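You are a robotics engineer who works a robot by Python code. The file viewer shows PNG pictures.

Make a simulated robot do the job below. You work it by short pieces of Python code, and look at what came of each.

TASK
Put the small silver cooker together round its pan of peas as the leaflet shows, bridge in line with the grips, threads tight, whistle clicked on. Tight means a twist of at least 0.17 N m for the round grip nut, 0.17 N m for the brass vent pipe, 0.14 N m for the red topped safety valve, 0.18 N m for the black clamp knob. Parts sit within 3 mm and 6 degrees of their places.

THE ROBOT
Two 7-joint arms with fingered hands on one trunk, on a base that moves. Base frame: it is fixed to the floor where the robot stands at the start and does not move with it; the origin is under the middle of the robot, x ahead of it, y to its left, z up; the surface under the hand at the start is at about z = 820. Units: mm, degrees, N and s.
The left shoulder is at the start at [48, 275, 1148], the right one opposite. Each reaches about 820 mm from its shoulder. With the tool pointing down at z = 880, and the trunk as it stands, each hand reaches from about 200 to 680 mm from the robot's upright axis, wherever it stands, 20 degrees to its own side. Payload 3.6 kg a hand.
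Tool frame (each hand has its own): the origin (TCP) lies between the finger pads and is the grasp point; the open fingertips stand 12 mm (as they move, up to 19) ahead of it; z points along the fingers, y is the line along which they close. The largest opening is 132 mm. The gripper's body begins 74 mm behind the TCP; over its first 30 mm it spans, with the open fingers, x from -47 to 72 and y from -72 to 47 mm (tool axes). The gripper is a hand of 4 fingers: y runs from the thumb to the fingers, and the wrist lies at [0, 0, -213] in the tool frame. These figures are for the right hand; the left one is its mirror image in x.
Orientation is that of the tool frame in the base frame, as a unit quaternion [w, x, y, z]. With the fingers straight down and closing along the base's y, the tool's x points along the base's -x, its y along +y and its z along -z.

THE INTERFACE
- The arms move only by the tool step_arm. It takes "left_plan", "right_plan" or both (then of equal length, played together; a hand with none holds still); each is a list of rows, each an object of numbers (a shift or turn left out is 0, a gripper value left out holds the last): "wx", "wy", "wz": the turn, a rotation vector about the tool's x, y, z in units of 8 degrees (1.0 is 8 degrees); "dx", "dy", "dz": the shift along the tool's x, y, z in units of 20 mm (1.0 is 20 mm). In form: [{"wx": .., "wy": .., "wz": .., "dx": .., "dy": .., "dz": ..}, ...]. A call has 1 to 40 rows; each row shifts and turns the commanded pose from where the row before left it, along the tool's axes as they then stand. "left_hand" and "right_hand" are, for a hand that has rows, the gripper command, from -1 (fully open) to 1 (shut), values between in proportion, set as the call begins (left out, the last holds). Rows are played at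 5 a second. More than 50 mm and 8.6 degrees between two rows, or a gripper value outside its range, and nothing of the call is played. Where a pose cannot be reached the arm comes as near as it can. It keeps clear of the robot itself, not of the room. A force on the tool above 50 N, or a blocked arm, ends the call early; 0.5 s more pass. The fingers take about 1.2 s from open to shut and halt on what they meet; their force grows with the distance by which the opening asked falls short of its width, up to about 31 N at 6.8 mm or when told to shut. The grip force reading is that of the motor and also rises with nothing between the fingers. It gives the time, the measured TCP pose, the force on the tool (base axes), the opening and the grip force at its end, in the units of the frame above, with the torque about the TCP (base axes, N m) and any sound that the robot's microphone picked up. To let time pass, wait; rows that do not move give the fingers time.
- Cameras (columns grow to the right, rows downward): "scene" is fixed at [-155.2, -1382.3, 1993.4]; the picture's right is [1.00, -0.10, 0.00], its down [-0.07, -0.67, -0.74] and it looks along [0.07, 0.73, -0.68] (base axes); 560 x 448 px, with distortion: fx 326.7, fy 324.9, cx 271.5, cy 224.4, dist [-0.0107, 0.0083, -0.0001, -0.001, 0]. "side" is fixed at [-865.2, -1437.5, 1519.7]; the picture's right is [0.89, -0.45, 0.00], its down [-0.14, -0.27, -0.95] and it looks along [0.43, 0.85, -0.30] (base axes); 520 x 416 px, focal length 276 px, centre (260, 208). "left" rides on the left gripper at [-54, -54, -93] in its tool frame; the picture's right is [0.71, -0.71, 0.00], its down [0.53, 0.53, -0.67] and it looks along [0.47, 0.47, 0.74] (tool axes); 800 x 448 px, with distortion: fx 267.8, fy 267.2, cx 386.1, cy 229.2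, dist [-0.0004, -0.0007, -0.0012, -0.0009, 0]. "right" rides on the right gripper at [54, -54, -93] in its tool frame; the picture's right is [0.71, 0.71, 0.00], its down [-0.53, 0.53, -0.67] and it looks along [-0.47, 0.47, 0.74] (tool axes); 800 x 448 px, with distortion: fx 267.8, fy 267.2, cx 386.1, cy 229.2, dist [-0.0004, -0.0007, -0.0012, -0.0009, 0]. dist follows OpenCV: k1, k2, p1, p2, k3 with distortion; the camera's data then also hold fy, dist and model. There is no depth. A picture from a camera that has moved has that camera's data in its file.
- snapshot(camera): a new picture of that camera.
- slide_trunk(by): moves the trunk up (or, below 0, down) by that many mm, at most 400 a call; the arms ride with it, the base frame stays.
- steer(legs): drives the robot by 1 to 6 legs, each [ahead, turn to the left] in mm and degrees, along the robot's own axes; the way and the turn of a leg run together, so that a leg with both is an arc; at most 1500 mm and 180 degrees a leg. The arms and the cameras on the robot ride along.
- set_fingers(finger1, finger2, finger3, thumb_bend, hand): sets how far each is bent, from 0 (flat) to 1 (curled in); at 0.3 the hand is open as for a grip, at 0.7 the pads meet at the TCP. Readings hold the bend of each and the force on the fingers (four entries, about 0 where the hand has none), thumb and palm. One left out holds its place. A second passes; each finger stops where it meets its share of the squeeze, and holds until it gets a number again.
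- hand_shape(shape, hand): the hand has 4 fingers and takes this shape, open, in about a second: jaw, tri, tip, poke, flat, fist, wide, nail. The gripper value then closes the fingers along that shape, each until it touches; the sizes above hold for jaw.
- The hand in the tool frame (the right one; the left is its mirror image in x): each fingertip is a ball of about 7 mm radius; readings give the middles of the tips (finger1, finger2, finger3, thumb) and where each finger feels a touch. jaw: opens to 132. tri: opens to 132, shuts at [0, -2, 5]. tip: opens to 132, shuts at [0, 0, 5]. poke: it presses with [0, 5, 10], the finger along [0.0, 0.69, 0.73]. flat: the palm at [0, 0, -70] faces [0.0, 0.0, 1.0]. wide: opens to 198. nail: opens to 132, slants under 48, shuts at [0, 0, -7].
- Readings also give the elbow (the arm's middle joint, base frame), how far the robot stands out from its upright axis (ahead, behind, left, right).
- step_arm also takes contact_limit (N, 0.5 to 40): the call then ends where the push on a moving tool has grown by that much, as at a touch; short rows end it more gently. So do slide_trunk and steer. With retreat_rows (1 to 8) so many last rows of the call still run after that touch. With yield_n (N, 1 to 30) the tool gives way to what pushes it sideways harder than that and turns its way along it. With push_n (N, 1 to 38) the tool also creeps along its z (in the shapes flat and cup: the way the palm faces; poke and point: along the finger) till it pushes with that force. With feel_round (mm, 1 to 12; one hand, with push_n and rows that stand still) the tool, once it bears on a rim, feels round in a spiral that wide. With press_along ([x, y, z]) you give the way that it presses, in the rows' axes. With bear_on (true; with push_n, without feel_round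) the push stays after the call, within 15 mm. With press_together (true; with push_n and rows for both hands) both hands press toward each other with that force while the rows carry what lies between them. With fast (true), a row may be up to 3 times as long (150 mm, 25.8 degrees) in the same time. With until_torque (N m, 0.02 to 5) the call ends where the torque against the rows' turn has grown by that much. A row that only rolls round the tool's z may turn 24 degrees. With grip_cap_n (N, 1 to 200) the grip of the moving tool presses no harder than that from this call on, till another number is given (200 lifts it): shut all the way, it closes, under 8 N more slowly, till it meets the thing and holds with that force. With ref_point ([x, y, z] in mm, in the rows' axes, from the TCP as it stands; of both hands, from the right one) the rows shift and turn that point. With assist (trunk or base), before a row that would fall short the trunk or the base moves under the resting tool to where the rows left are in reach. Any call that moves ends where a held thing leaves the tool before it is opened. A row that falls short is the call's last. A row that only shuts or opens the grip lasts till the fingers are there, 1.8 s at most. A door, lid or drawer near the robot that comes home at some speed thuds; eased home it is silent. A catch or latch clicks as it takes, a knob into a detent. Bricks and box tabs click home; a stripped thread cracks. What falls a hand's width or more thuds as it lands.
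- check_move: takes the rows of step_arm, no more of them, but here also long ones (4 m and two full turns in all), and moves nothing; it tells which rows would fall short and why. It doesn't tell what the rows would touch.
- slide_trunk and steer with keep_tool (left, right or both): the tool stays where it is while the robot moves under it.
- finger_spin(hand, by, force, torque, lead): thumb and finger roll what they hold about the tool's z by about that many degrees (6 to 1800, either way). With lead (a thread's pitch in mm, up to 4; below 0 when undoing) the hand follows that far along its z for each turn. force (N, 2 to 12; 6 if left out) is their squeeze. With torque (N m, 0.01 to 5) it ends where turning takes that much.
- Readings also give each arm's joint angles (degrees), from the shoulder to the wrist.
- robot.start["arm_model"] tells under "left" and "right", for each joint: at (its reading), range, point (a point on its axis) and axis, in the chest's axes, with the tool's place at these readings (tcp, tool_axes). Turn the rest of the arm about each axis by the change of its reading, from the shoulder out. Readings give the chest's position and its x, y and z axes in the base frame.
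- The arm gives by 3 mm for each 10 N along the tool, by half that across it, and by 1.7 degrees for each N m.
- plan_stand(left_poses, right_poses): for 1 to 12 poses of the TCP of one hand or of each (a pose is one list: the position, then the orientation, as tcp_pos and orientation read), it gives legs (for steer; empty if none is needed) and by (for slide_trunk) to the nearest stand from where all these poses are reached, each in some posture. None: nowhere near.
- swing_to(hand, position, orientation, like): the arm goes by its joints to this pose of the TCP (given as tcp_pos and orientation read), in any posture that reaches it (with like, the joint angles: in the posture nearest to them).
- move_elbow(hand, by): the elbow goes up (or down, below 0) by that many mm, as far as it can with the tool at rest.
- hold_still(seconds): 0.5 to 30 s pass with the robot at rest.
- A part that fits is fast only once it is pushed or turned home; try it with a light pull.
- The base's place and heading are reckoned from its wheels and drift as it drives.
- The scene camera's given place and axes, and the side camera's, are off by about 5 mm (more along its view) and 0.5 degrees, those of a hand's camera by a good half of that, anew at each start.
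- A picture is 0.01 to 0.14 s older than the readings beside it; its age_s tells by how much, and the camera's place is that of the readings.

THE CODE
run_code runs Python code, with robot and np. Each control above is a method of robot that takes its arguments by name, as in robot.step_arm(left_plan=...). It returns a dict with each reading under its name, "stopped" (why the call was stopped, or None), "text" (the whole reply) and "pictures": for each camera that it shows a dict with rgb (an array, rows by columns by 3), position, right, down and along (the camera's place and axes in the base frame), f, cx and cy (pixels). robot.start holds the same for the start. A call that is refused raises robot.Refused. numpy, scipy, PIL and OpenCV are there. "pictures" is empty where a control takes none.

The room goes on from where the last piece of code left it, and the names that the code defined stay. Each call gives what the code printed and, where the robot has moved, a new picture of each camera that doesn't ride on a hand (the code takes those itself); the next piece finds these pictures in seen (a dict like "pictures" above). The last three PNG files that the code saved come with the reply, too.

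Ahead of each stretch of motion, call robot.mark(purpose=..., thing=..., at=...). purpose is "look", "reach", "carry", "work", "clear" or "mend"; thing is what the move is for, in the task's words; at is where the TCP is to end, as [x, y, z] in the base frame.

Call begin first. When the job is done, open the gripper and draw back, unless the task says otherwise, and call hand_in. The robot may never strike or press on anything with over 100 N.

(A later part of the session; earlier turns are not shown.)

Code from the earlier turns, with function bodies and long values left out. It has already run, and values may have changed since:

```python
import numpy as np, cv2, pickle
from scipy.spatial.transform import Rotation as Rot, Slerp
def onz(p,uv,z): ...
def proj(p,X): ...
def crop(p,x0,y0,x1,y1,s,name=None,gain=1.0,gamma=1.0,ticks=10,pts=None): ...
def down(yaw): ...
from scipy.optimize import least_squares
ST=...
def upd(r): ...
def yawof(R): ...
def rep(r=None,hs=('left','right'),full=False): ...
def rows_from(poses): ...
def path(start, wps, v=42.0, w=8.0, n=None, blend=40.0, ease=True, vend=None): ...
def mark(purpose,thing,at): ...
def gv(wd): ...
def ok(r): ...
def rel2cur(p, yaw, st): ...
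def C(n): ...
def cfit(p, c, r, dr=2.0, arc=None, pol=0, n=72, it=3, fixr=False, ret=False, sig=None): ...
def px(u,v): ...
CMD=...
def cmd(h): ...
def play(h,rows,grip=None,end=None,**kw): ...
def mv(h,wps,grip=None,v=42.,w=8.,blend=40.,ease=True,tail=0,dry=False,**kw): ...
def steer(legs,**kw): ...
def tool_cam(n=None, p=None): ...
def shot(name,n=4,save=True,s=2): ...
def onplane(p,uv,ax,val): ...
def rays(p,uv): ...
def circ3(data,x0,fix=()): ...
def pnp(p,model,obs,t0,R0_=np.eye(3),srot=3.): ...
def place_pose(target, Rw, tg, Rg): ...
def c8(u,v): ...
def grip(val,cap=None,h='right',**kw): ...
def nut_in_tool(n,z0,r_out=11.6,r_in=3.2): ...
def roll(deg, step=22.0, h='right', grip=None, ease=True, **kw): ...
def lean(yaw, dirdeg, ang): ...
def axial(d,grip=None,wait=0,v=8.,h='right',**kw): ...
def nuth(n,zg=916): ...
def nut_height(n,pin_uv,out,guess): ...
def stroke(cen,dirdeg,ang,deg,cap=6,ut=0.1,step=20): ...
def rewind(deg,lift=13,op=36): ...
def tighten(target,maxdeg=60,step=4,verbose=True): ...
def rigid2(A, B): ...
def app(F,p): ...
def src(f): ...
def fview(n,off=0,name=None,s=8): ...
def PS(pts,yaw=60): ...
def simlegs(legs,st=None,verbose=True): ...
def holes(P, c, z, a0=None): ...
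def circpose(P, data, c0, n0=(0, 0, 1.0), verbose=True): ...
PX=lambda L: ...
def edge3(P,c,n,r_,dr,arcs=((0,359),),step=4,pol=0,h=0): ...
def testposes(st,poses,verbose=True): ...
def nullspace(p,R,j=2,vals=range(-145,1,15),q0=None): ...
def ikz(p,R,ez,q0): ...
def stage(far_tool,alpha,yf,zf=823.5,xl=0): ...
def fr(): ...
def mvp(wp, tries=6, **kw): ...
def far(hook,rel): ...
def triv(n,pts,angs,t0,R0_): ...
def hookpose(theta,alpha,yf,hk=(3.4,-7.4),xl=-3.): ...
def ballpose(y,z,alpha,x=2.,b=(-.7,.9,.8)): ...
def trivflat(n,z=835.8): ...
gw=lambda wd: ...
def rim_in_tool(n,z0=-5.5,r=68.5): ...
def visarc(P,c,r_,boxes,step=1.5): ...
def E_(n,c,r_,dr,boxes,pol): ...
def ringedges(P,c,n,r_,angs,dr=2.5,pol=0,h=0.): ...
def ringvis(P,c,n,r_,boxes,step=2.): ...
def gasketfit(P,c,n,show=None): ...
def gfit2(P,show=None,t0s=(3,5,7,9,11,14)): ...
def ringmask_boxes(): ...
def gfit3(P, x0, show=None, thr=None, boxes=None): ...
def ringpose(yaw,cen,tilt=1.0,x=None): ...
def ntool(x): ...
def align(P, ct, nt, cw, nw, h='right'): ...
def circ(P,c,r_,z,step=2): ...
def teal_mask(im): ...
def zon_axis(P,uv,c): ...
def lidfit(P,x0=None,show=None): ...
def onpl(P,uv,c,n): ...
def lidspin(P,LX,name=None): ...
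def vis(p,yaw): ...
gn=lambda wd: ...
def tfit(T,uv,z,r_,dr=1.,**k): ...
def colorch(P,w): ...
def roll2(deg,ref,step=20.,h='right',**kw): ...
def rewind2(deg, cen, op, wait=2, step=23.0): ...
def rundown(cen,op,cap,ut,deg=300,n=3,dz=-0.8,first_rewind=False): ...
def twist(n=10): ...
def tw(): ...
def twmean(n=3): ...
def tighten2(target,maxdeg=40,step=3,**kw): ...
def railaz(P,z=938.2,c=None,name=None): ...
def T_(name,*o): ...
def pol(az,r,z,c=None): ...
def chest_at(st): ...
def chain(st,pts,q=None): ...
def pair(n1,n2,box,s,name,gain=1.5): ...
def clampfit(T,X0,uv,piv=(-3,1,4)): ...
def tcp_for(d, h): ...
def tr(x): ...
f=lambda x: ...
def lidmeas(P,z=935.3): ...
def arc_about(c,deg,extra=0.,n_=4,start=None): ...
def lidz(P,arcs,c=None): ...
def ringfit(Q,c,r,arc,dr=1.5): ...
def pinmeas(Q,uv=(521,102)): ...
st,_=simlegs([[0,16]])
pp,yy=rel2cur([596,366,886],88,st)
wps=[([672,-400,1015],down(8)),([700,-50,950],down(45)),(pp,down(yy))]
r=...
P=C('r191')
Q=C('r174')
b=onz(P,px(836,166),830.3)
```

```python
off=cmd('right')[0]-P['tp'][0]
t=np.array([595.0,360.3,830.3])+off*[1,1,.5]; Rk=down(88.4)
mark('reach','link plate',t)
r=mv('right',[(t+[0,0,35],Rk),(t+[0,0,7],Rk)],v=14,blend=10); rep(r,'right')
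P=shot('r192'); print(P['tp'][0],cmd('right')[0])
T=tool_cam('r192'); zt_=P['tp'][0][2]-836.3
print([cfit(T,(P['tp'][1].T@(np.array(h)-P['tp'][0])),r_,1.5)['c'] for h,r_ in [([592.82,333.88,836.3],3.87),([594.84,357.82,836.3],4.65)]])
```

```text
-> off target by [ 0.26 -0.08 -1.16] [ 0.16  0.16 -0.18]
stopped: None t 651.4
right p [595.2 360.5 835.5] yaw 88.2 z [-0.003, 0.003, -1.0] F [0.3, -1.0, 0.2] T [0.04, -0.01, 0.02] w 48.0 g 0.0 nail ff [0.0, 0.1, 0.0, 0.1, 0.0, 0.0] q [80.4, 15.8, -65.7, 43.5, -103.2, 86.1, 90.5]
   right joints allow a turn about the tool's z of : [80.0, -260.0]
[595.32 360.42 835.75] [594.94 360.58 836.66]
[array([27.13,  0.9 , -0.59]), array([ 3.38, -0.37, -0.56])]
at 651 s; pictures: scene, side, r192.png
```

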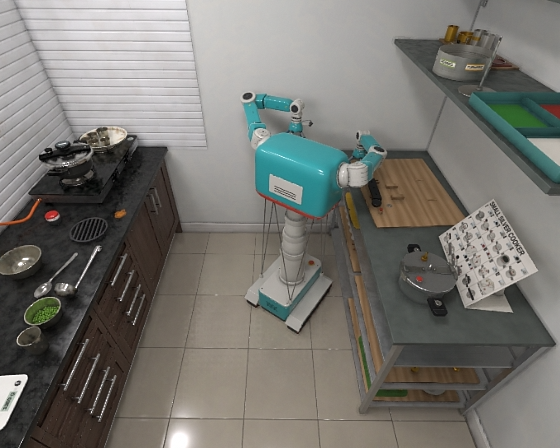

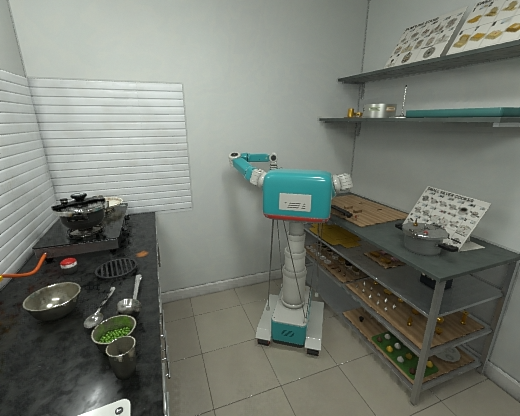

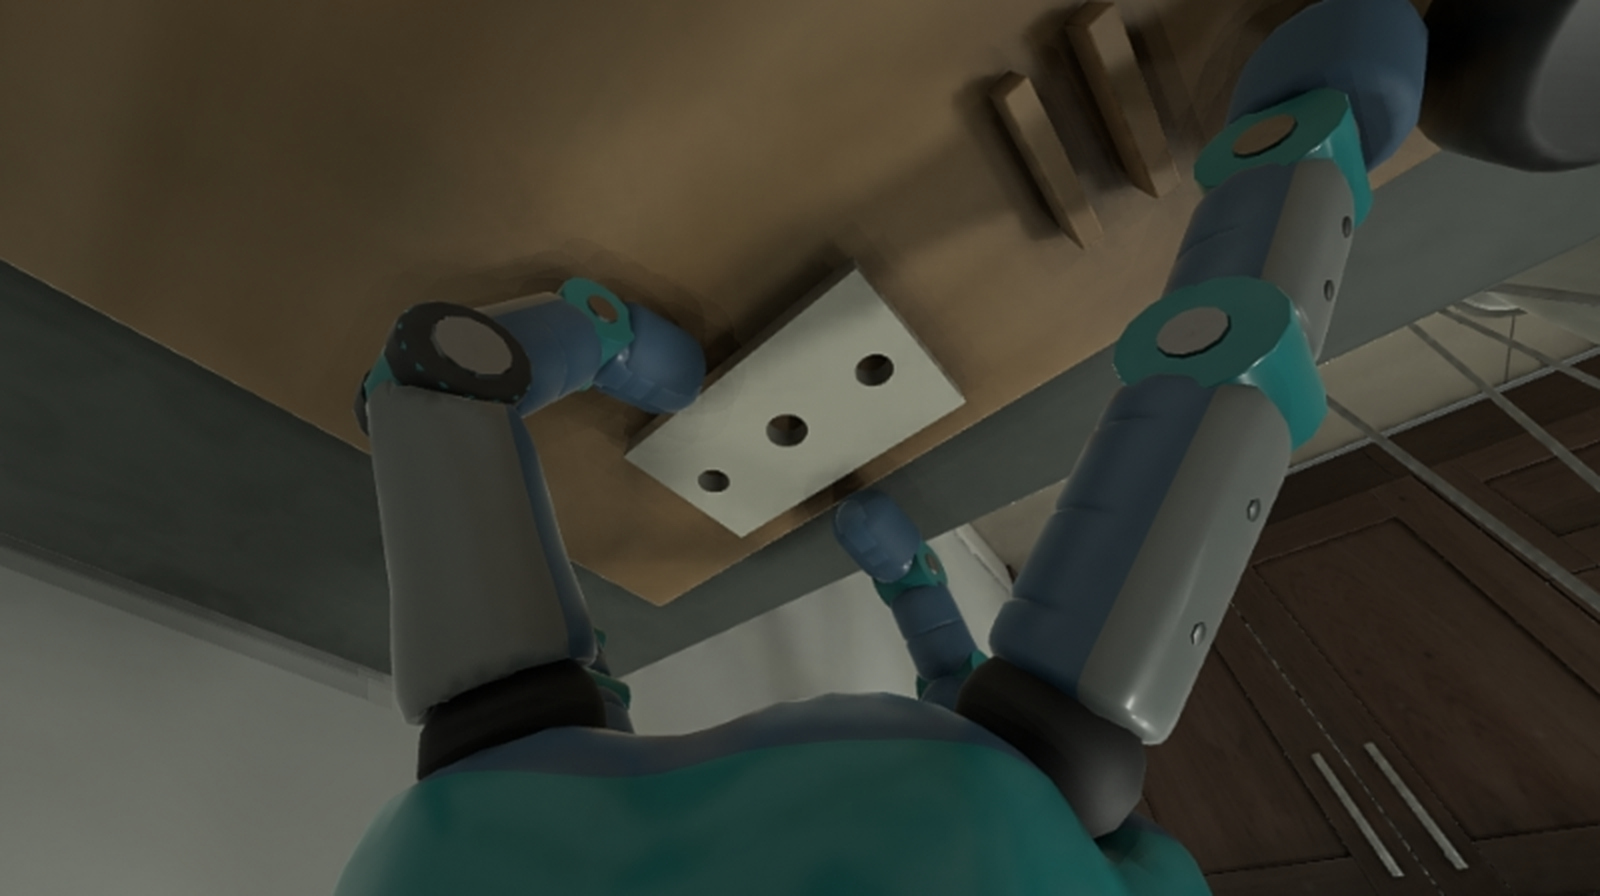

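```python
p,R=cmd('right')
r=mv('right',[(p+R[:,0]*1.3+[0,0,-2],R),(p+R[:,0]*1.3+[0,0,-7.5],R)],v=2.5,blend=1,contact_limit=2.5); rep(r,'right')
if max(ST['right_finger forces'][0],ST['right_finger forces'][2])<.4:
    r=upd(robot.step_arm(right_plan=[dict(dx=0.)]*4,right_hand=1.0,grip_cap_n=5,push_n=3)); CMD.pop('right',None); rep(r,'right'); print(ST['right_fingertips'])
P=shot('r193'); print(P['tp'][0])
```

```text
-> off target by [-0.2  -0.28  0.64] [ 0.08  0.08 -0.18]
stopped: None t 652.9
right p [594.7 359.  829.8] yaw 88.2 z [-0.001, 0.001, -1.0] F [-0.3, -0.3, 1.6] T [0.02, -0.01, 0.01] w 48.0 g 0.0 nail ff [0.1, 0.9, 0.0, 0.0, 0.5, 0.1] q [79.8, 15.7, -66.0, 43.6, -103.4, 85.5, 90.6]
   right_touch : [None, [1.2, 25.5, -0.3], None, [1.6, -27.9, -0.3]]
   right joints allow a turn about the tool's z of : [80.0, -260.0]
stopped: None t 654.5
right p [594.9 358.9 829.6] yaw 88.2 z [-0.001, 0.001, -1.0] F [0.1, 0.3, 3.1] T [-0.09, 0.0, -0.01] w 36.5 g 4.6 nail ff [2.2, 3.9, 1.5, 0.1, 4.5, 0.0] q [79.9, 15.5, -66.0, 43.1, -103.4, 85.5, 90.4]
   left_mean force : [-0.11, -0.07, -0.08]
   right_mean force : [0.01, 0.39, 2.69]
   right_touch : [[89.9, 0.1, -2.1], [-0.1, 19.1, -6.9], [-84.7, -0.1, -1.1], [0.2, -21.1, -5.7]]
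   right joints allow a turn about the tool's z of : [80.0, -260.0]
[[92.0, -0.1, -5.8], [0.3, 24.1, -6.9], [-89.7, 0.3, -3.9], [0.1, -24.8, -7.2]]
[595.18 358.93 829.08]
at 655 s; pictures: scene, side, r193.png
```

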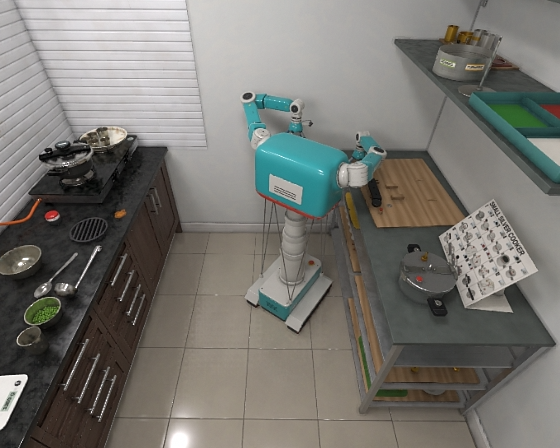

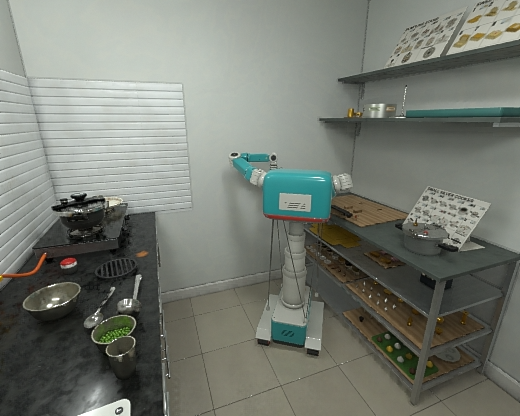

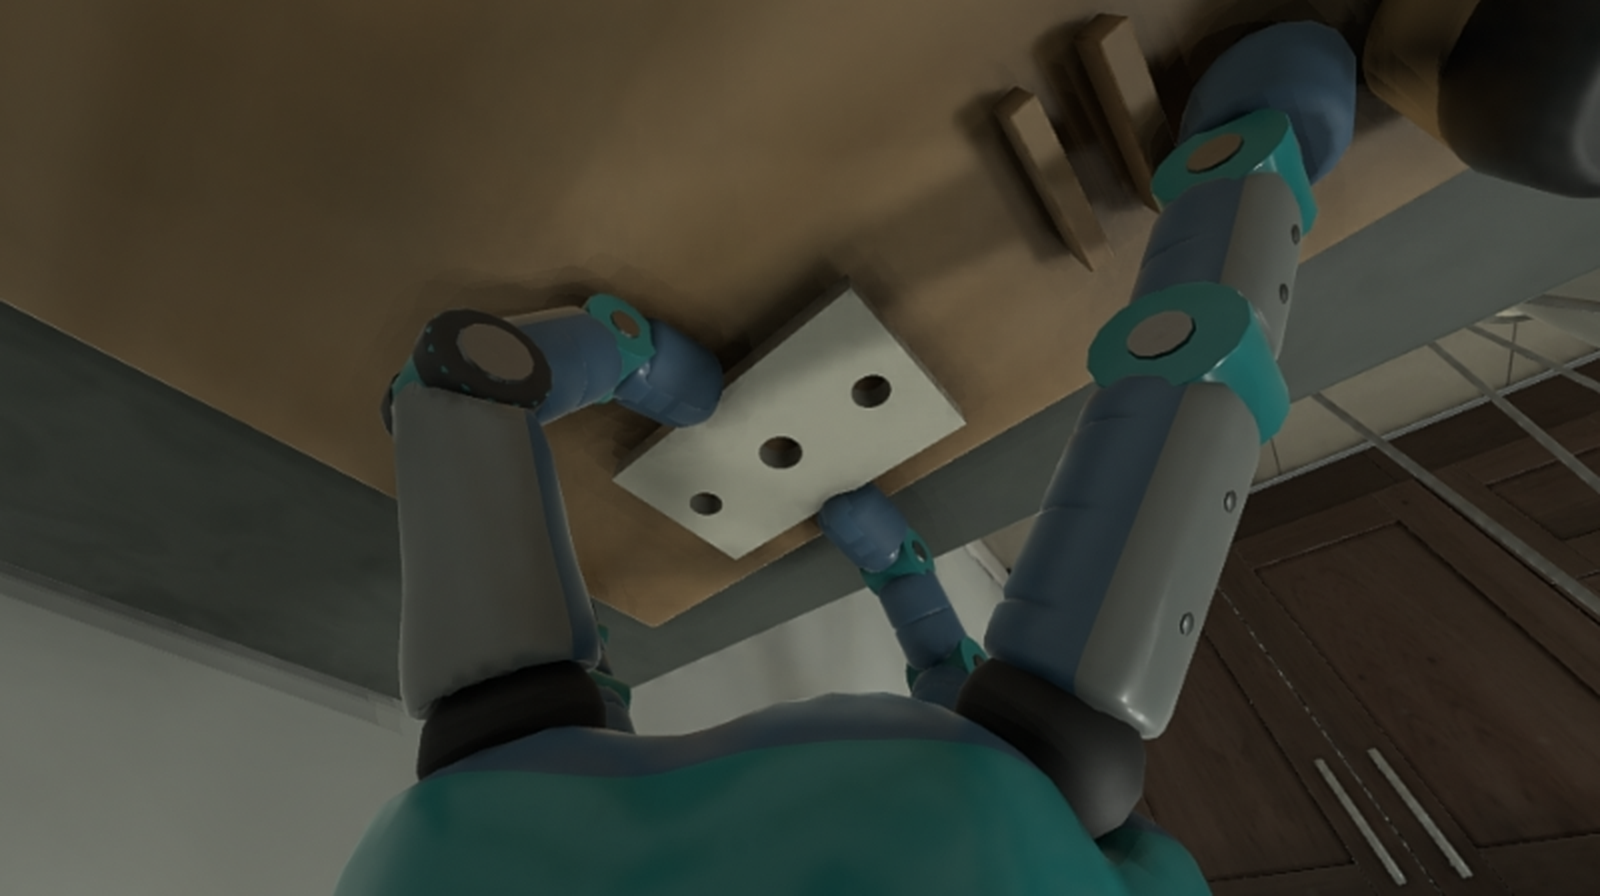

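```python
LM=np.array([[24,0,0],[0,0,0],[-24,0,0],[34,-20.2,0],[34,20.2,0],[-34,20.2,0],[-34,-20.2,0]],float)
def linkfit(nme,uv,x0=(0,0,-7,0,0,0),refine=True):
    T=tool_cam(nme); uv=[None if q is None else np.array(q,float) for q in uv]; idx=[i for i,q in enumerate(uv) if q is not None]
    tr=lambda x:LM@Rot.from_rotvec(np.radians(x[3:])).as_matrix().T+x[:3]
    s=least_squares(lambda x:(proj(T,tr(x)[idx])-np.array([uv[i] for i in idx])).ravel(),np.array(x0,float))
    print(nme,'centre',s.x[:3].round(2),'turn',s.x[3:].round(2),'res',np.abs(s.fun).max().round(2)); return s.x
linkfit('r192',[px(*q_) for q_ in [(874,369.5),(787,430),(713.5,480.5),(857,269),(966,402),(743,538),(625,457)]])
xl=linkfit('r193',[px(*q_) for q_ in [(871,391),(780.5,452.5),(705.5,503.5),(851,288),(966,423),(736,560),(614,481)]])
crop(P,300,130,490,290,7,name='a.png',gain=1.7)
```

```text
r192 centre [2.69 0.86 1.14] turn [ 0.28 -0.48  3.19] res 0.67
r193 centre [ 1.02  0.42 -5.59] turn [ 0.26 -0.94  2.98] res 0.89
at 655 s; pictures: a.png
```

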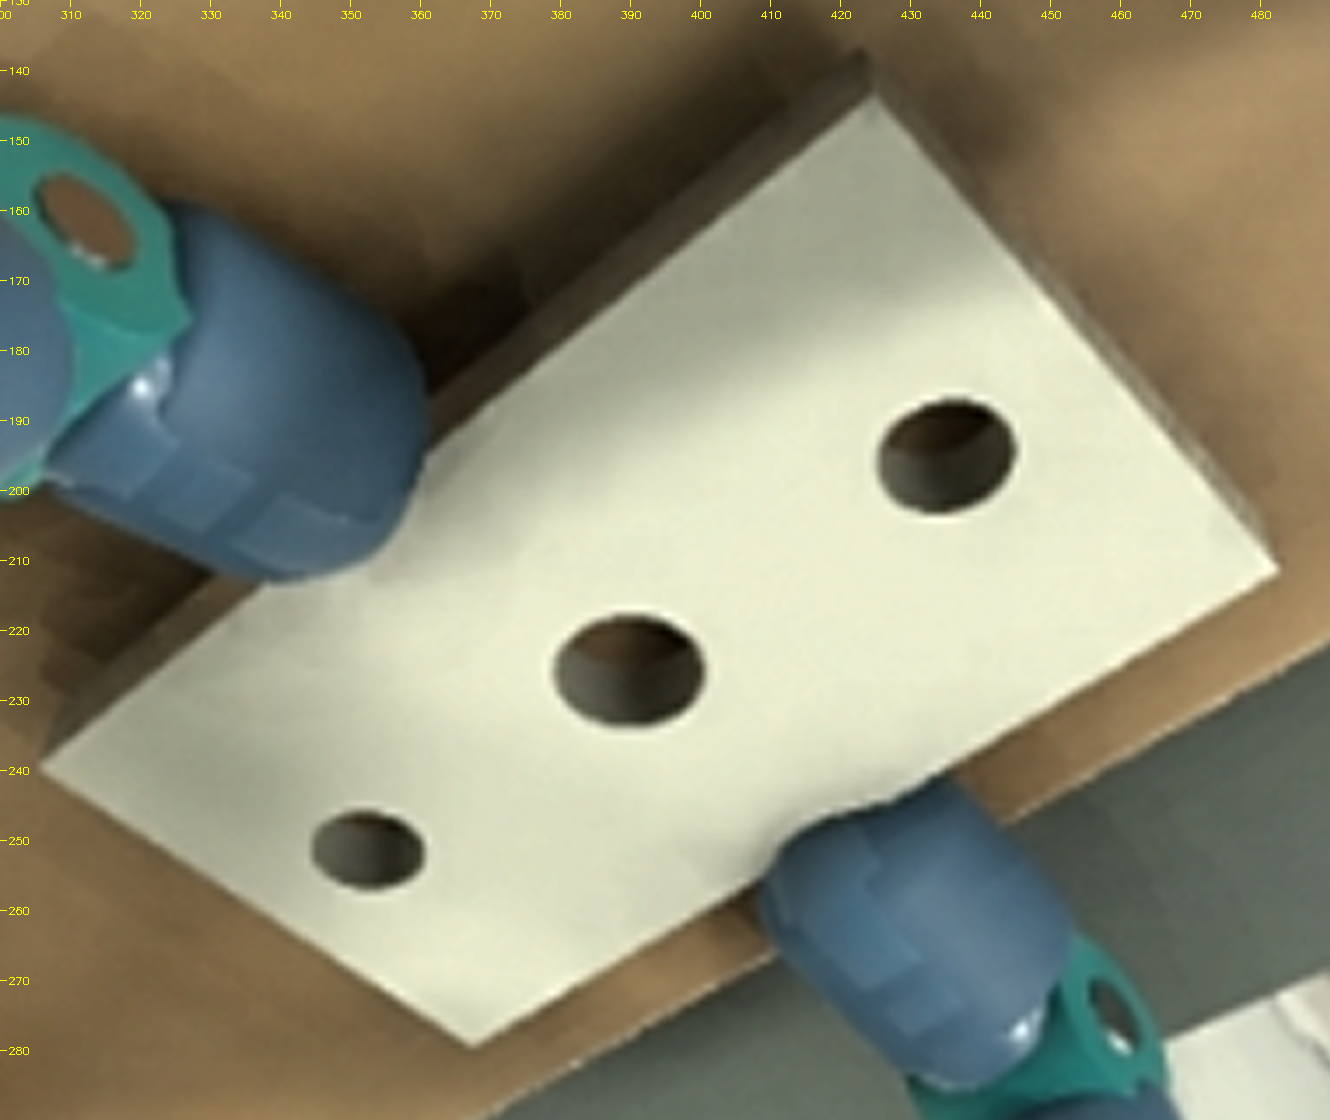

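```python
mark('carry','link plate',[574,-593,939])
p,R=P['tp']; CMD['right']=(p,R)
r=play('right',[dict(dz=-4/20),dict(dz=-8/20),dict(dz=-6/20),dict(dx=0.)],None,(p-R[:,2]*18,R)); rep(r,'right'); print(ST['right_fingertips'])
P=shot('r194'); print(P['tp'][0])
```

```text
stopped: None t 655.7
right p [594.2 359.8 844.6] yaw 88.2 z [-0.001, 0.001, -1.0] F [-1.0, -0.5, 0.2] T [-0.04, 0.05, 0.03] w 36.0 g 5.0 nail ff [0.4, 3.6, 0.0, 0.1, 3.6, 0.1] q [80.8, 16.8, -65.5, 45.4, -102.8, 87.0, 91.5]
   right_touch : [[81.7, -0.1, 7.9], [-0.4, 19.2, -6.3], None, [0.0, -20.3, -5.8]]
   right joints allow a turn about the tool's z of : [80.0, -260.0]
[[82.4, 0.4, 0.8], [0.3, 24.1, -6.9], [-81.9, 0.2, 1.3], [0.2, -26.3, -6.6]]
[594.64 359.85 844.67]
at 656 s; pictures: scene, side, r194.png
```

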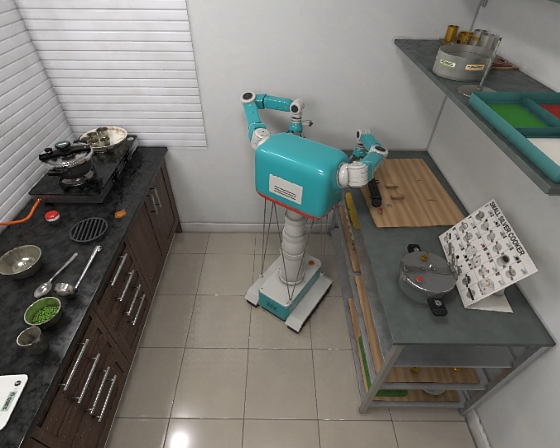

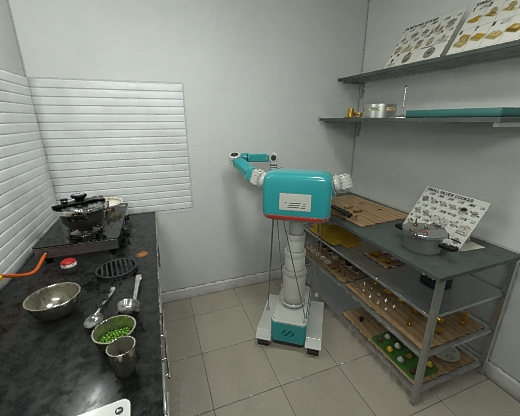

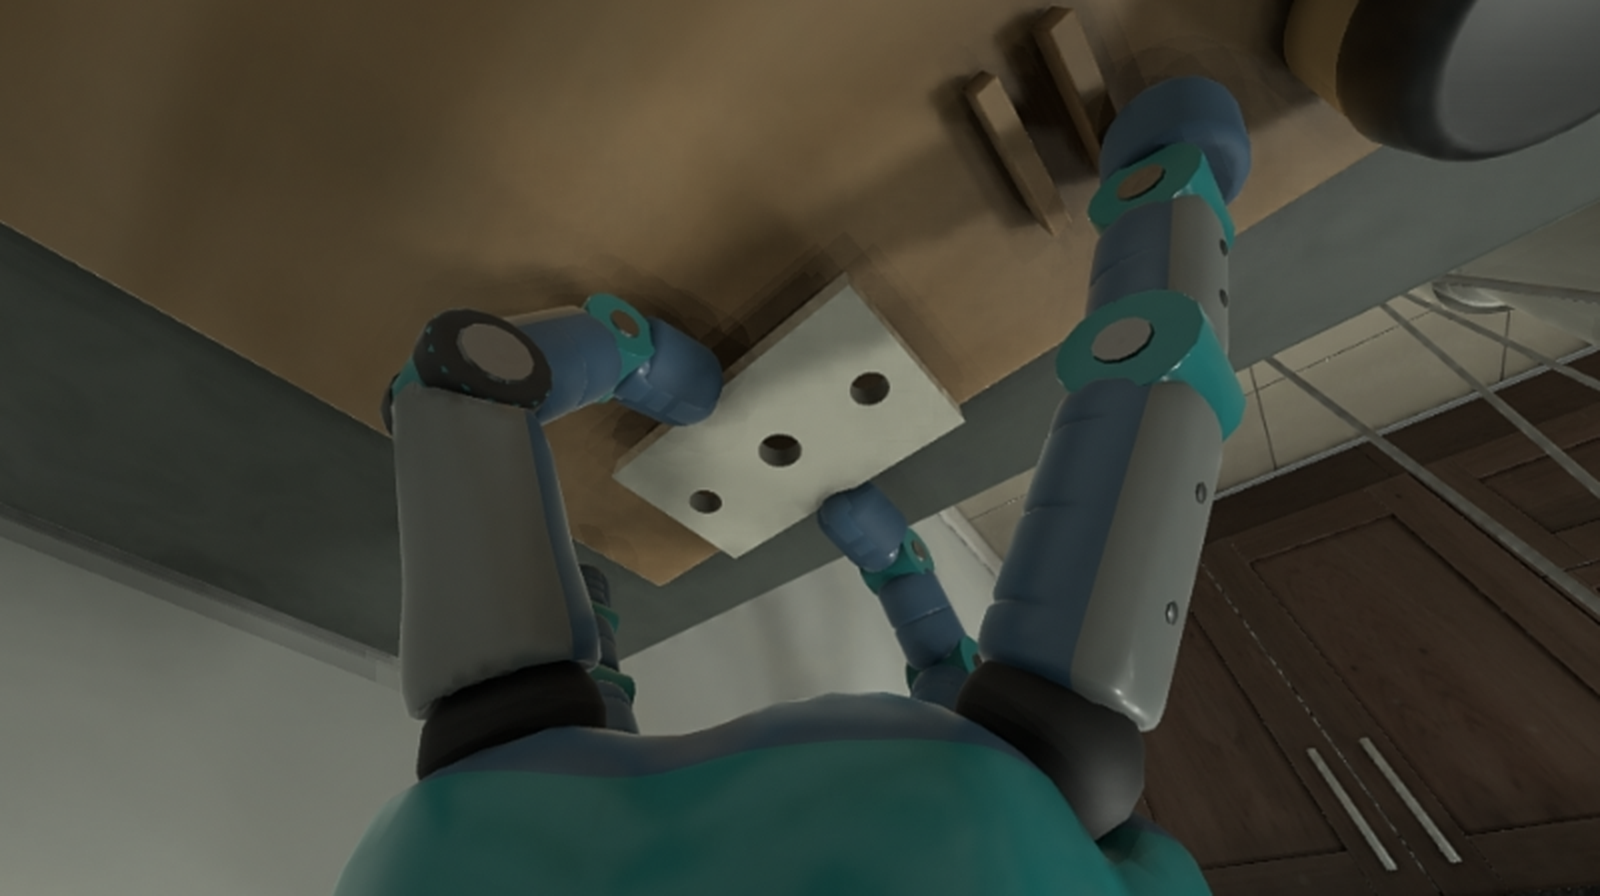

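```python
def linkfit2(nme,x0):
    T=tool_cam(nme); x=np.array(x0,float); tr=lambda x:LM@Rot.from_rotvec(np.radians(x[3:])).as_matrix().T+x[:3]
    H=[cfit(T,tr(x)[i],r_,1.2,pol=1) for i,r_ in enumerate((3.85,4.65,3.85))]
    uv=np.array([h['uv'] for h in H]); print(nme,uv.round(2).tolist(),[round(h['r'],2) for h in H],[h['c'][:2].round(2).tolist() for h in H]); return uv
p,R=cmd('right')
r=mv('right',[(p+[4,0,10],R),(p+[22,-2,16],R)],v=6,blend=5); rep(r,'right'); print(ST['right_fingertips'])
P=shot('r195',save=False)
for nme in ('r193','r194','r195'): linkfit2(nme,xl)
```

```text
-> off target by [-0.28  0.86 -0.68] [0.19 0.18 0.03]
stopped: None t 657.3
right p [616.9 357.8 862.4] yaw 88.2 z [-0.003, 0.003, -1.0] F [0.3, 0.5, 0.2] T [0.0, -0.01, 0.01] w 36.0 g 5.1 nail ff [0.0, 3.9, 0.0, 0.1, 3.9, 0.0] q [82.6, 17.6, -64.9, 41.6, -101.7, 88.0, 87.4]
   right_touch : [None, [-0.3, 18.9, -5.9], None, [0.3, -21.1, -5.8]]
   right joints allow a turn about the tool's z of : [80.0, -260.0]
[[80.2, 0.7, 1.4], [0.3, 24.1, -6.9], [-80.4, 0.7, 2.2], [0.3, -24.3, -6.4]]
r193 [[435.08, 195.45], [389.89, 226.1], [352.51, 251.59]] [3.94, 4.73, 3.89] [[24.93, 1.62], [0.83, 0.2], [-23.06, -1.13]]
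r194 [[434.39, 194.11], [389.51, 225.0], [352.32, 250.55]] [3.94, 4.71, 3.89] [[25.14, 0.92], [1.16, -0.38], [-22.57, -1.66]]
r195 [[434.6, 194.19], [389.81, 225.12], [352.54, 250.77]] [3.94, 4.71, 3.89] [[25.18, 1.0], [1.21, -0.24], [-22.61, -1.49]]
at 657 s; pictures: scene, side
```

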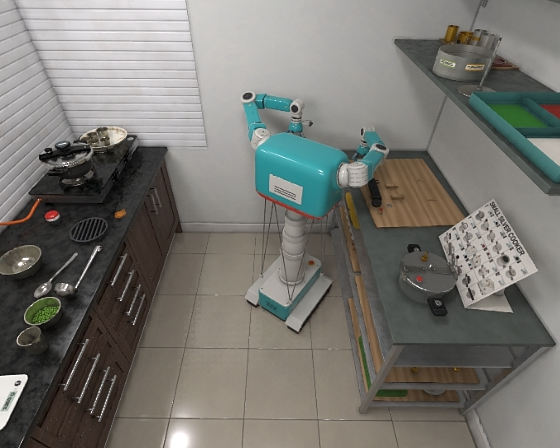

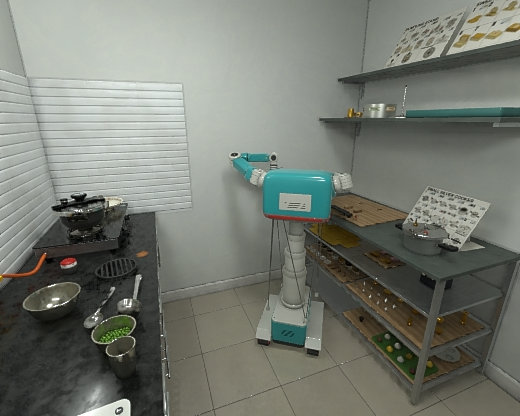

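```python
st,_=simlegs([[0,-20]])
p,R=cmd('right')
r=mv('right',[([632,335,888],down(85))],v=20); rep(r,'right')
if not r['stopped']:
    r=steer([[0,-20]]); rep(r,'right')
LC=np.array([574.3,-593.3,935.3])
wps=[([700,-120,930],down(35)),([640,-420,1012],down(3)),([LC[0],LC[1],1003],down(-5.3))]
mv('right',wps,blend=90,dry=True)
P=shot('r196',n=2,save=False); linkfit2('r196',xl);
```

```text
ends [129.7   2.7  27.2] uv [129.  15.] max u 445 shoulder [ 298. -220.]
   -> off target by [ 1.3  0.9 -2.8] [ 0.16 -0.01  0.22]
stopped: None t 658.2
right p [633.3 335.9 885.2] yaw 85.2 z [0.0, 0.003, -1.0] F [0.7, 0.3, -0.3] T [-0.01, -0.03, 0.01] w 36.0 g 4.4 nail ff [0.1, 3.8, 0.0, 0.0, 3.8, 0.0] q [82.1, 24.4, -63.8, 51.2, -100.7, 91.1, 93.1]
   right_touch : [None, [0.6, 18.8, -6.2], None, [0.2, -20.8, -6.0]]
   right joints allow a turn about the tool's z of : [80.0, -260.0]
base [123.2, 2.7, 27.2] None
stopped: None t 660.2
right p [711.4 162.2 887. ] yaw 65.5 z [0.0, 0.0, -1.0] F [0.2, -0.5, -0.6] T [0.02, -0.01, 0.02] w 36.0 g 5.0 nail ff [0.1, 3.8, 0.0, 0.1, 3.8, 0.1] q [82.2, 24.3, -63.9, 50.8, -100.7, 91.1, 92.9]
   right_touch : [None, [0.2, 18.6, -5.7], None, [0.5, -21.0, -6.2]]
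21 rows every row is in reach
right fingertips at the last pose, as now bent (base frame): [[495.0, -586.0, 1001.0], [576.0, -569.0, 1010.0], [654.0, -601.0, 1001.0], [572.0, -618.0, 1010.0]]
r196 [[434.4, 194.25], [389.61, 225.11], [352.47, 250.82]] [3.94, 4.73, 3.89] [[25.1, 0.97], [1.15, -0.3], [-22.66, -1.49]]
at 660 s; pictures: scene, side
```

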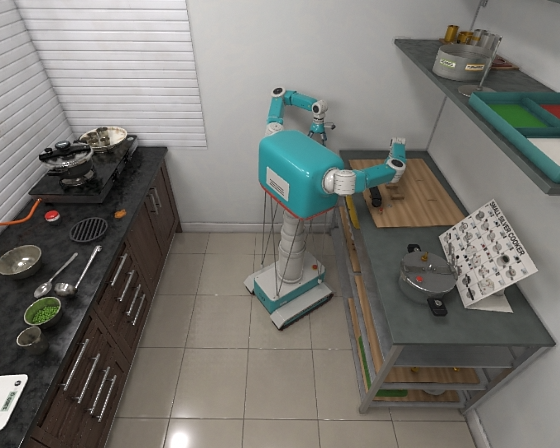

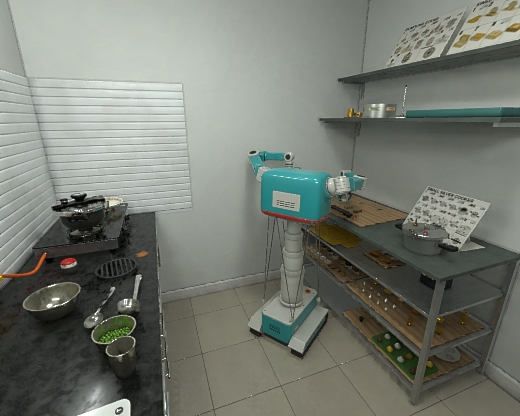

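```python
r=mv('right',wps,blend=90,v=40); rep(r,'right')
P=shot('r197'); linkfit2('r197',xl); print(P['tp'][0],cmd('right')[0])
```

```text
-> off target by [-0.5  0.3  1.1] [-0.35 -0.1   0.14]
stopped: None t 664.8
right p [ 573.8 -593.  1004.1] yaw -5.2 z [0.002, -0.006, -1.0] F [-1.0, -0.6, -0.2] T [-0.03, -0.01, 0.01] w 35.4 g 5.2 nail ff [0.0, 3.3, 0.0, 0.0, 3.5, 0.1] q [48.6, 138.4, -86.9, 88.1, -49.8, 69.2, 76.8]
   right_touch : [None, [-0.4, 19.8, -4.9], None, [-3.6, -21.3, -1.3]]
   right joints allow a turn about the tool's z of : [130.0, -260.0]
r197 [[435.78, 197.25], [388.22, 222.29], [351.89, 252.15]] [4.68, 4.83, 4.19] [[24.58, 2.52], [1.87, -1.89], [-23.57, -1.09]]
[ 573.86 -592.76 1003.48] [ 574.3 -593.3 1003. ]
at 665 s; pictures: scene, side, r197.png
```

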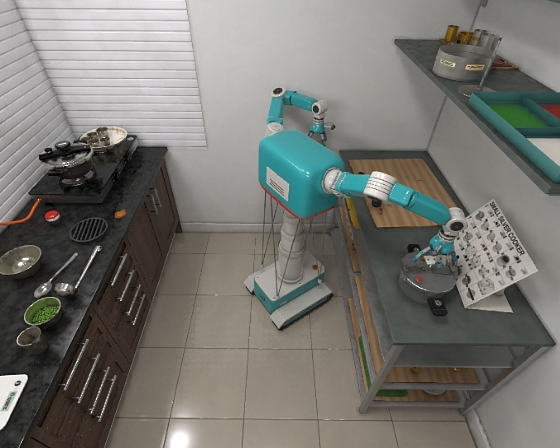

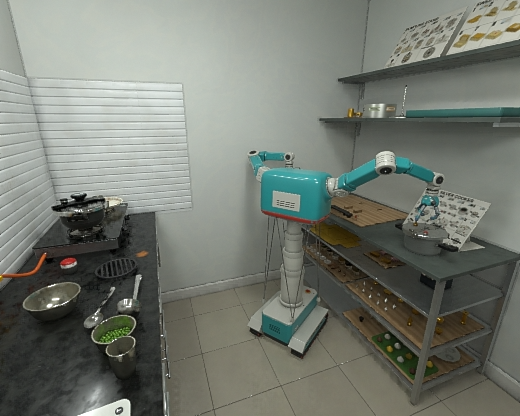

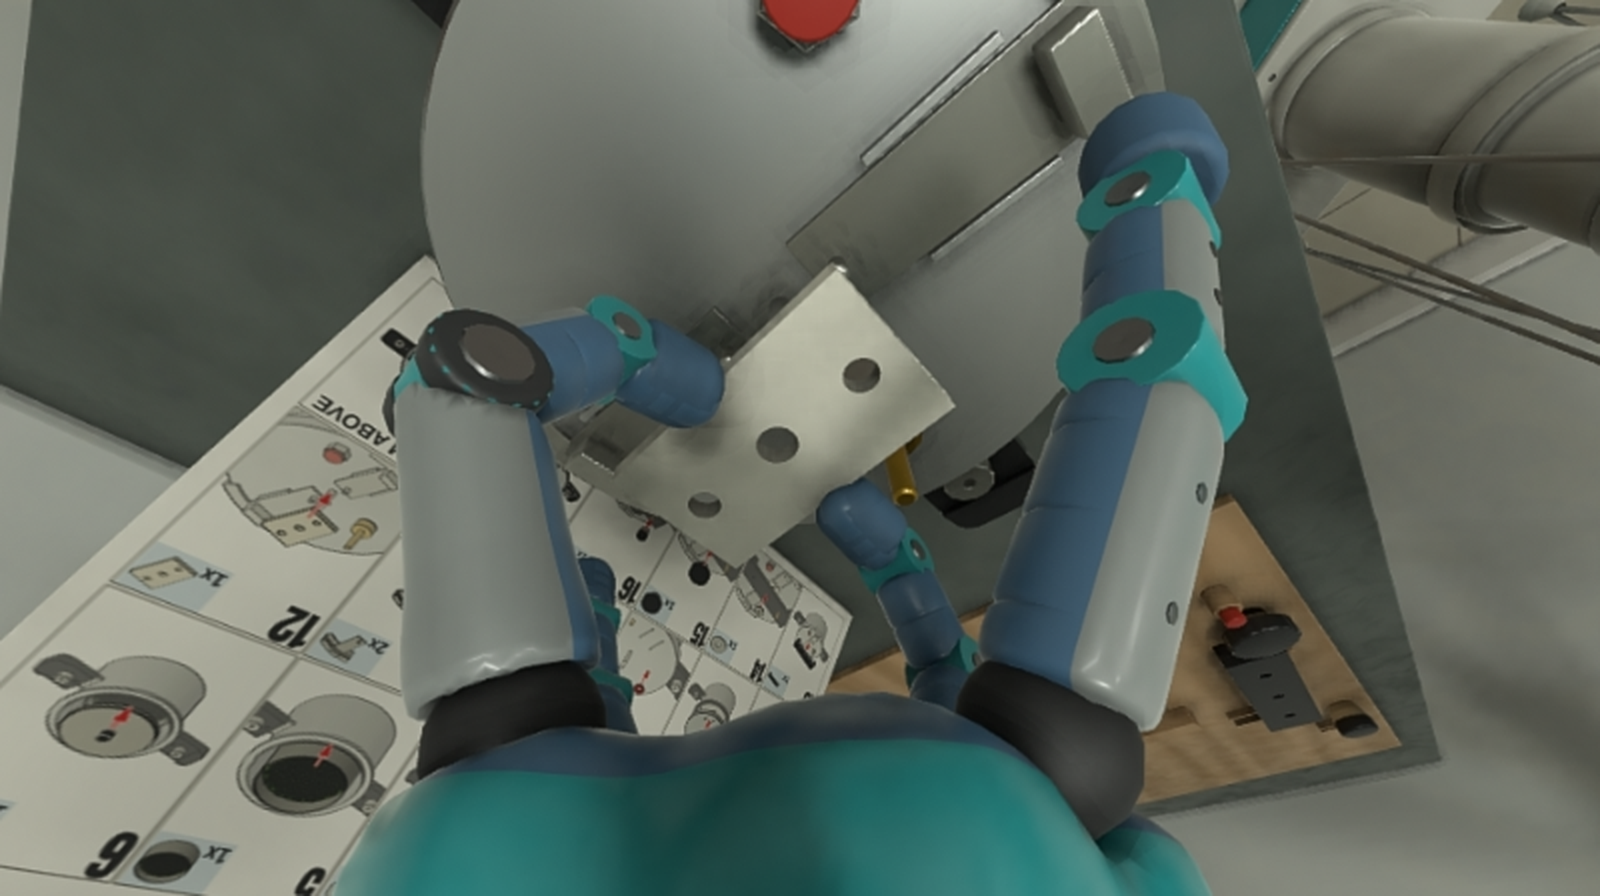

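```python
crop(P,290,120,490,295,7,name='a.png',gain=1.2)
xl=linkfit('r197',[px(*q_) for q_ in [(861.5,375),(777,444.5),(704.5,505),(836,270),(956,406),(735,566)]]+[None])
o=lidz(P,np.r_[np.arange(255,325,1.5),np.arange(84,100,1.5)]); print(o)
```

```text
r197 centre [ 0.76 -0.78 -3.69] turn [-2.68 -6.74  1.68] res 0.39
{'c': array([ 575.51, -590.67,  934.48]), 'r': 107.1384196738364, 'med': 0.18833748564831865, 'n': 46, 'uv': array([389.03, 154.74])}
at 665 s; pictures: a.png
```

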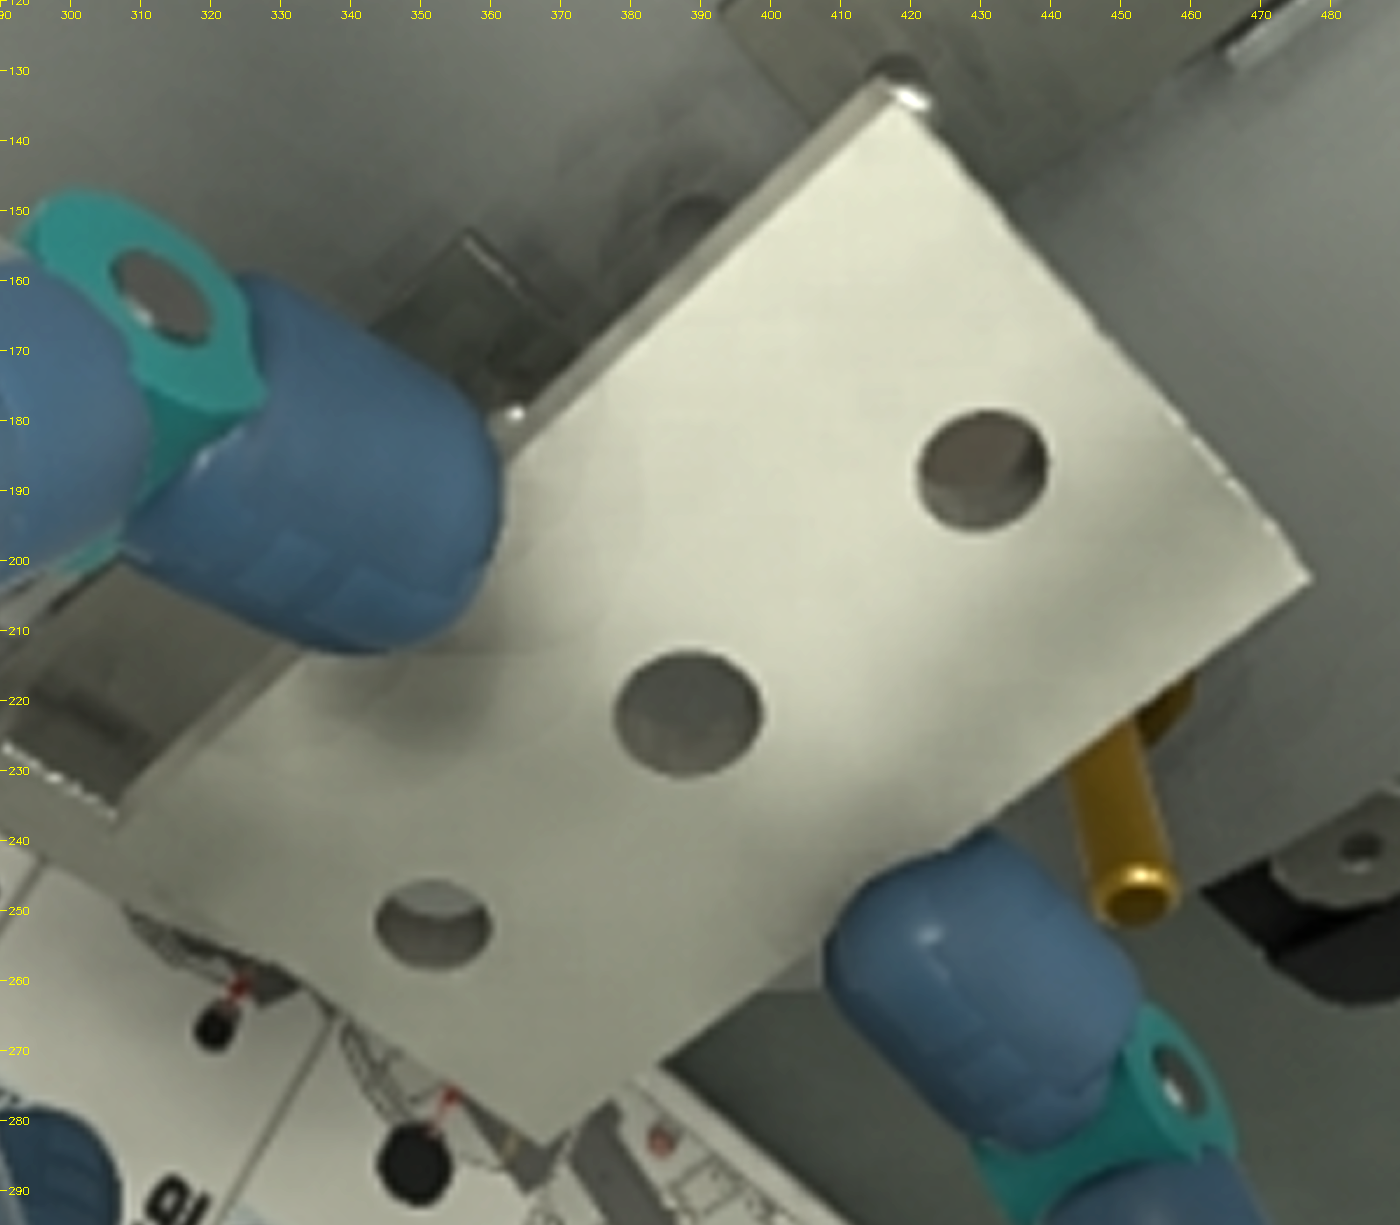

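```python
xl=linkfit('r197',[(430.4,187.2),(388.3,221.8),(351.9,252.1),(418,135.3),(477.5,202.5),(367.5,283.5),(307,237.5)])
sb=cfit(P,o['c'],4.05,1.0,arc=(190,290),fixr=True,pol=1); print(sb)
zc=o['c'][2]+3
a=onz(P,px(787,243),zc); b=onz(P,(357.3,154.2),zc); print('clamp corners',a,b)
u=np.array([np.cos(np.radians(-8.3)),np.sin(np.radians(-8.3)),0]); n=np.array([-u[1],u[0],0])
for x in (a,b): print(((x-o['c'])@u).round(2),((x-o['c'])@n).round(2))
rl=[onz(P,px(*q_),zc) for q_ in [(864,161),(999,34),(934,257),(1060,158)]]; print([(((x-o['c'])@u).round(1),((x-o['c'])@n).round(2)) for x in rl])
print('vent top',onz(P,(452.5,249),o['c'][2]+44), 'nut',onz(P,(484.3,241),o['c'][2]-23))
```

```text
r197 centre [ 0.05  0.32 -1.7 ] turn [-6.24 -7.7   1.85] res 1.07
{'c': array([ 574.45, -590.65,  934.48]), 'r': 4.05, 'med': 0.04765283751851079, 'n': 72, 'uv': array([390.09, 153.6 ])}
clamp corners [ 556.5  -603.37  937.48] [ 587.14 -607.53  937.48]
-16.98 -15.31
13.95 -15.0
[(np.float64(-46.6), np.float64(-17.85)), (np.float64(-85.7), np.float64(-18.49)), (np.float64(-47.0), np.float64(17.28)), (np.float64(-85.8), np.float64(16.53))]
vent top [ 582.64 -531.73  978.48] nut [ 594.   -454.25  911.48]
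at 665 s; pictures: none, as the robot has not moved
```

```python
SC=np.array([573.9,-590.9,934.6]); off=(cmd('right')[0]-P['tp'][0])*.7
hb=np.array([-0.3,0.25,3.3]); Rl=down(-6.5)@Rot.from_rotvec(np.radians([4,6,0])).as_matrix()
tl=lambda h:SC+[0,0,h]-Rl@hb+off
p,R=cmd('right')
ps=path((p,R),[(tl(50),Rl),(tl(39.5),Rl)],v=12,w=4,blend=4)+[(tl(h),Rl) for h in (37,34.5,32,29,26)]
r=play('right',rows_from(ps),None,ps[-1]); rep(r,'right')
P=shot('r198',n=2)
```

```text
stopped: None t 666.9
right p [ 573.5 -590.6  963. ] yaw -6.4 z [-0.111, -0.054, -0.992] F [1.0, -0.2, -0.1] T [-0.01, -0.01, 0.02] w 35.4 g 4.6 nail ff [0.0, 3.6, 0.0, 0.0, 3.8, 0.0] q [43.5, 132.9, -86.3, 88.8, -53.5, 67.6, 82.6]
   right_touch : [None, [1.6, 18.8, -4.3], None, [-3.0, -20.9, -1.7]]
   right joints allow a turn about the tool's z of : [130.0, -260.0]
at 667 s; pictures: scene, side, r198.png
```

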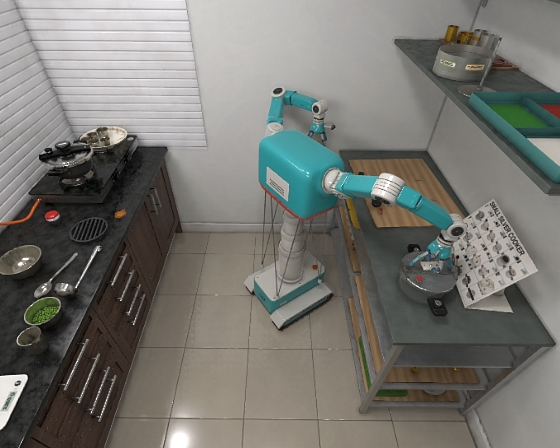

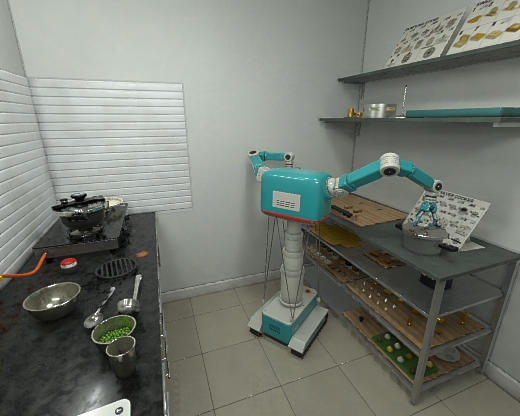

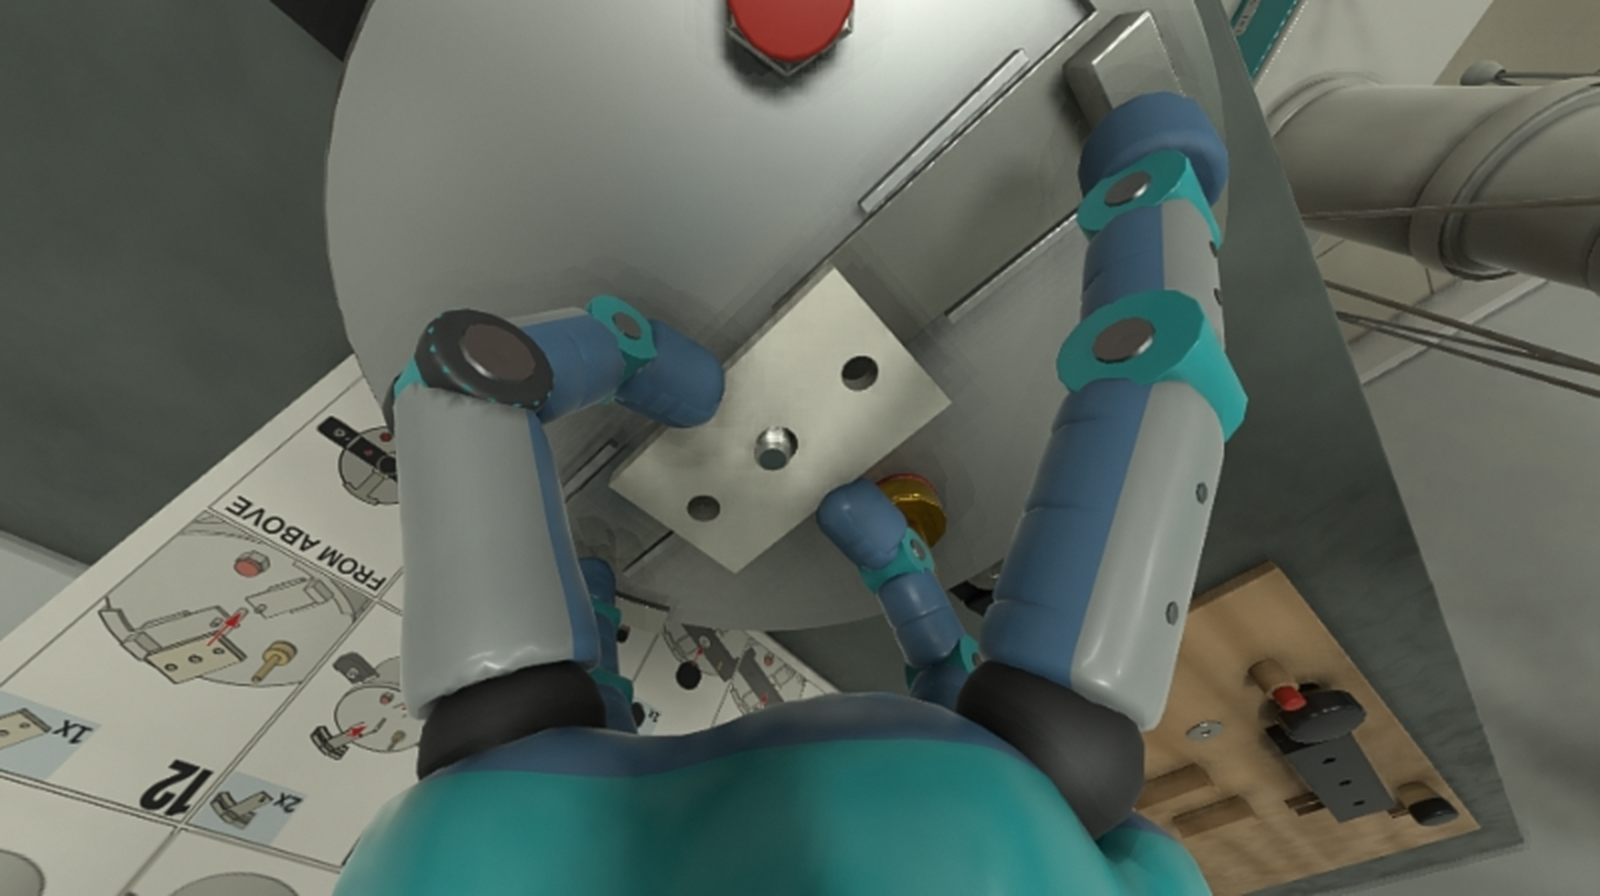

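```python
xl=linkfit('r198',[px(*q_) for q_ in [(860,373),(776,445.5),(703.5,508),(834,267),(951,402.5),(736,573),(610,485)]])
p,R=P['tp']; Rk=R@Rot.from_rotvec(np.radians(xl[3:])).as_matrix(); print(p+R@xl[:3],'link yaw',yawof(Rk),'normal',Rk[:,2])
rl=[onz(P,px(*q_),937.6) for q_ in [(862,204),(1020,51),(949,317),(1077,216)]]; print([np.degrees(np.arctan2(*(rl[i]-rl[i+1])[[1,0]])).round(2) for i in (0,2)])
print(ST['right_bend'],ST['right_fingertips'])
```

```text
r198 centre [ 0.25 -0.2  -2.71] turn [ -4.5  -10.75   1.81] res 0.62
[ 573.96 -591.02  966.17] link yaw -8.101588980531838 normal [ 0.09  0.   -1.  ]
[np.float64(-7.87), np.float64(-8.4)]
[0.23, 0.65, 0.23, 0.52] [[80.2, 0.7, 1.4], [0.3, 24.1, -6.9], [-80.4, 0.7, 2.2], [0.3, -24.3, -6.4]]
at 667 s; pictures: none, as the robot has not moved
```

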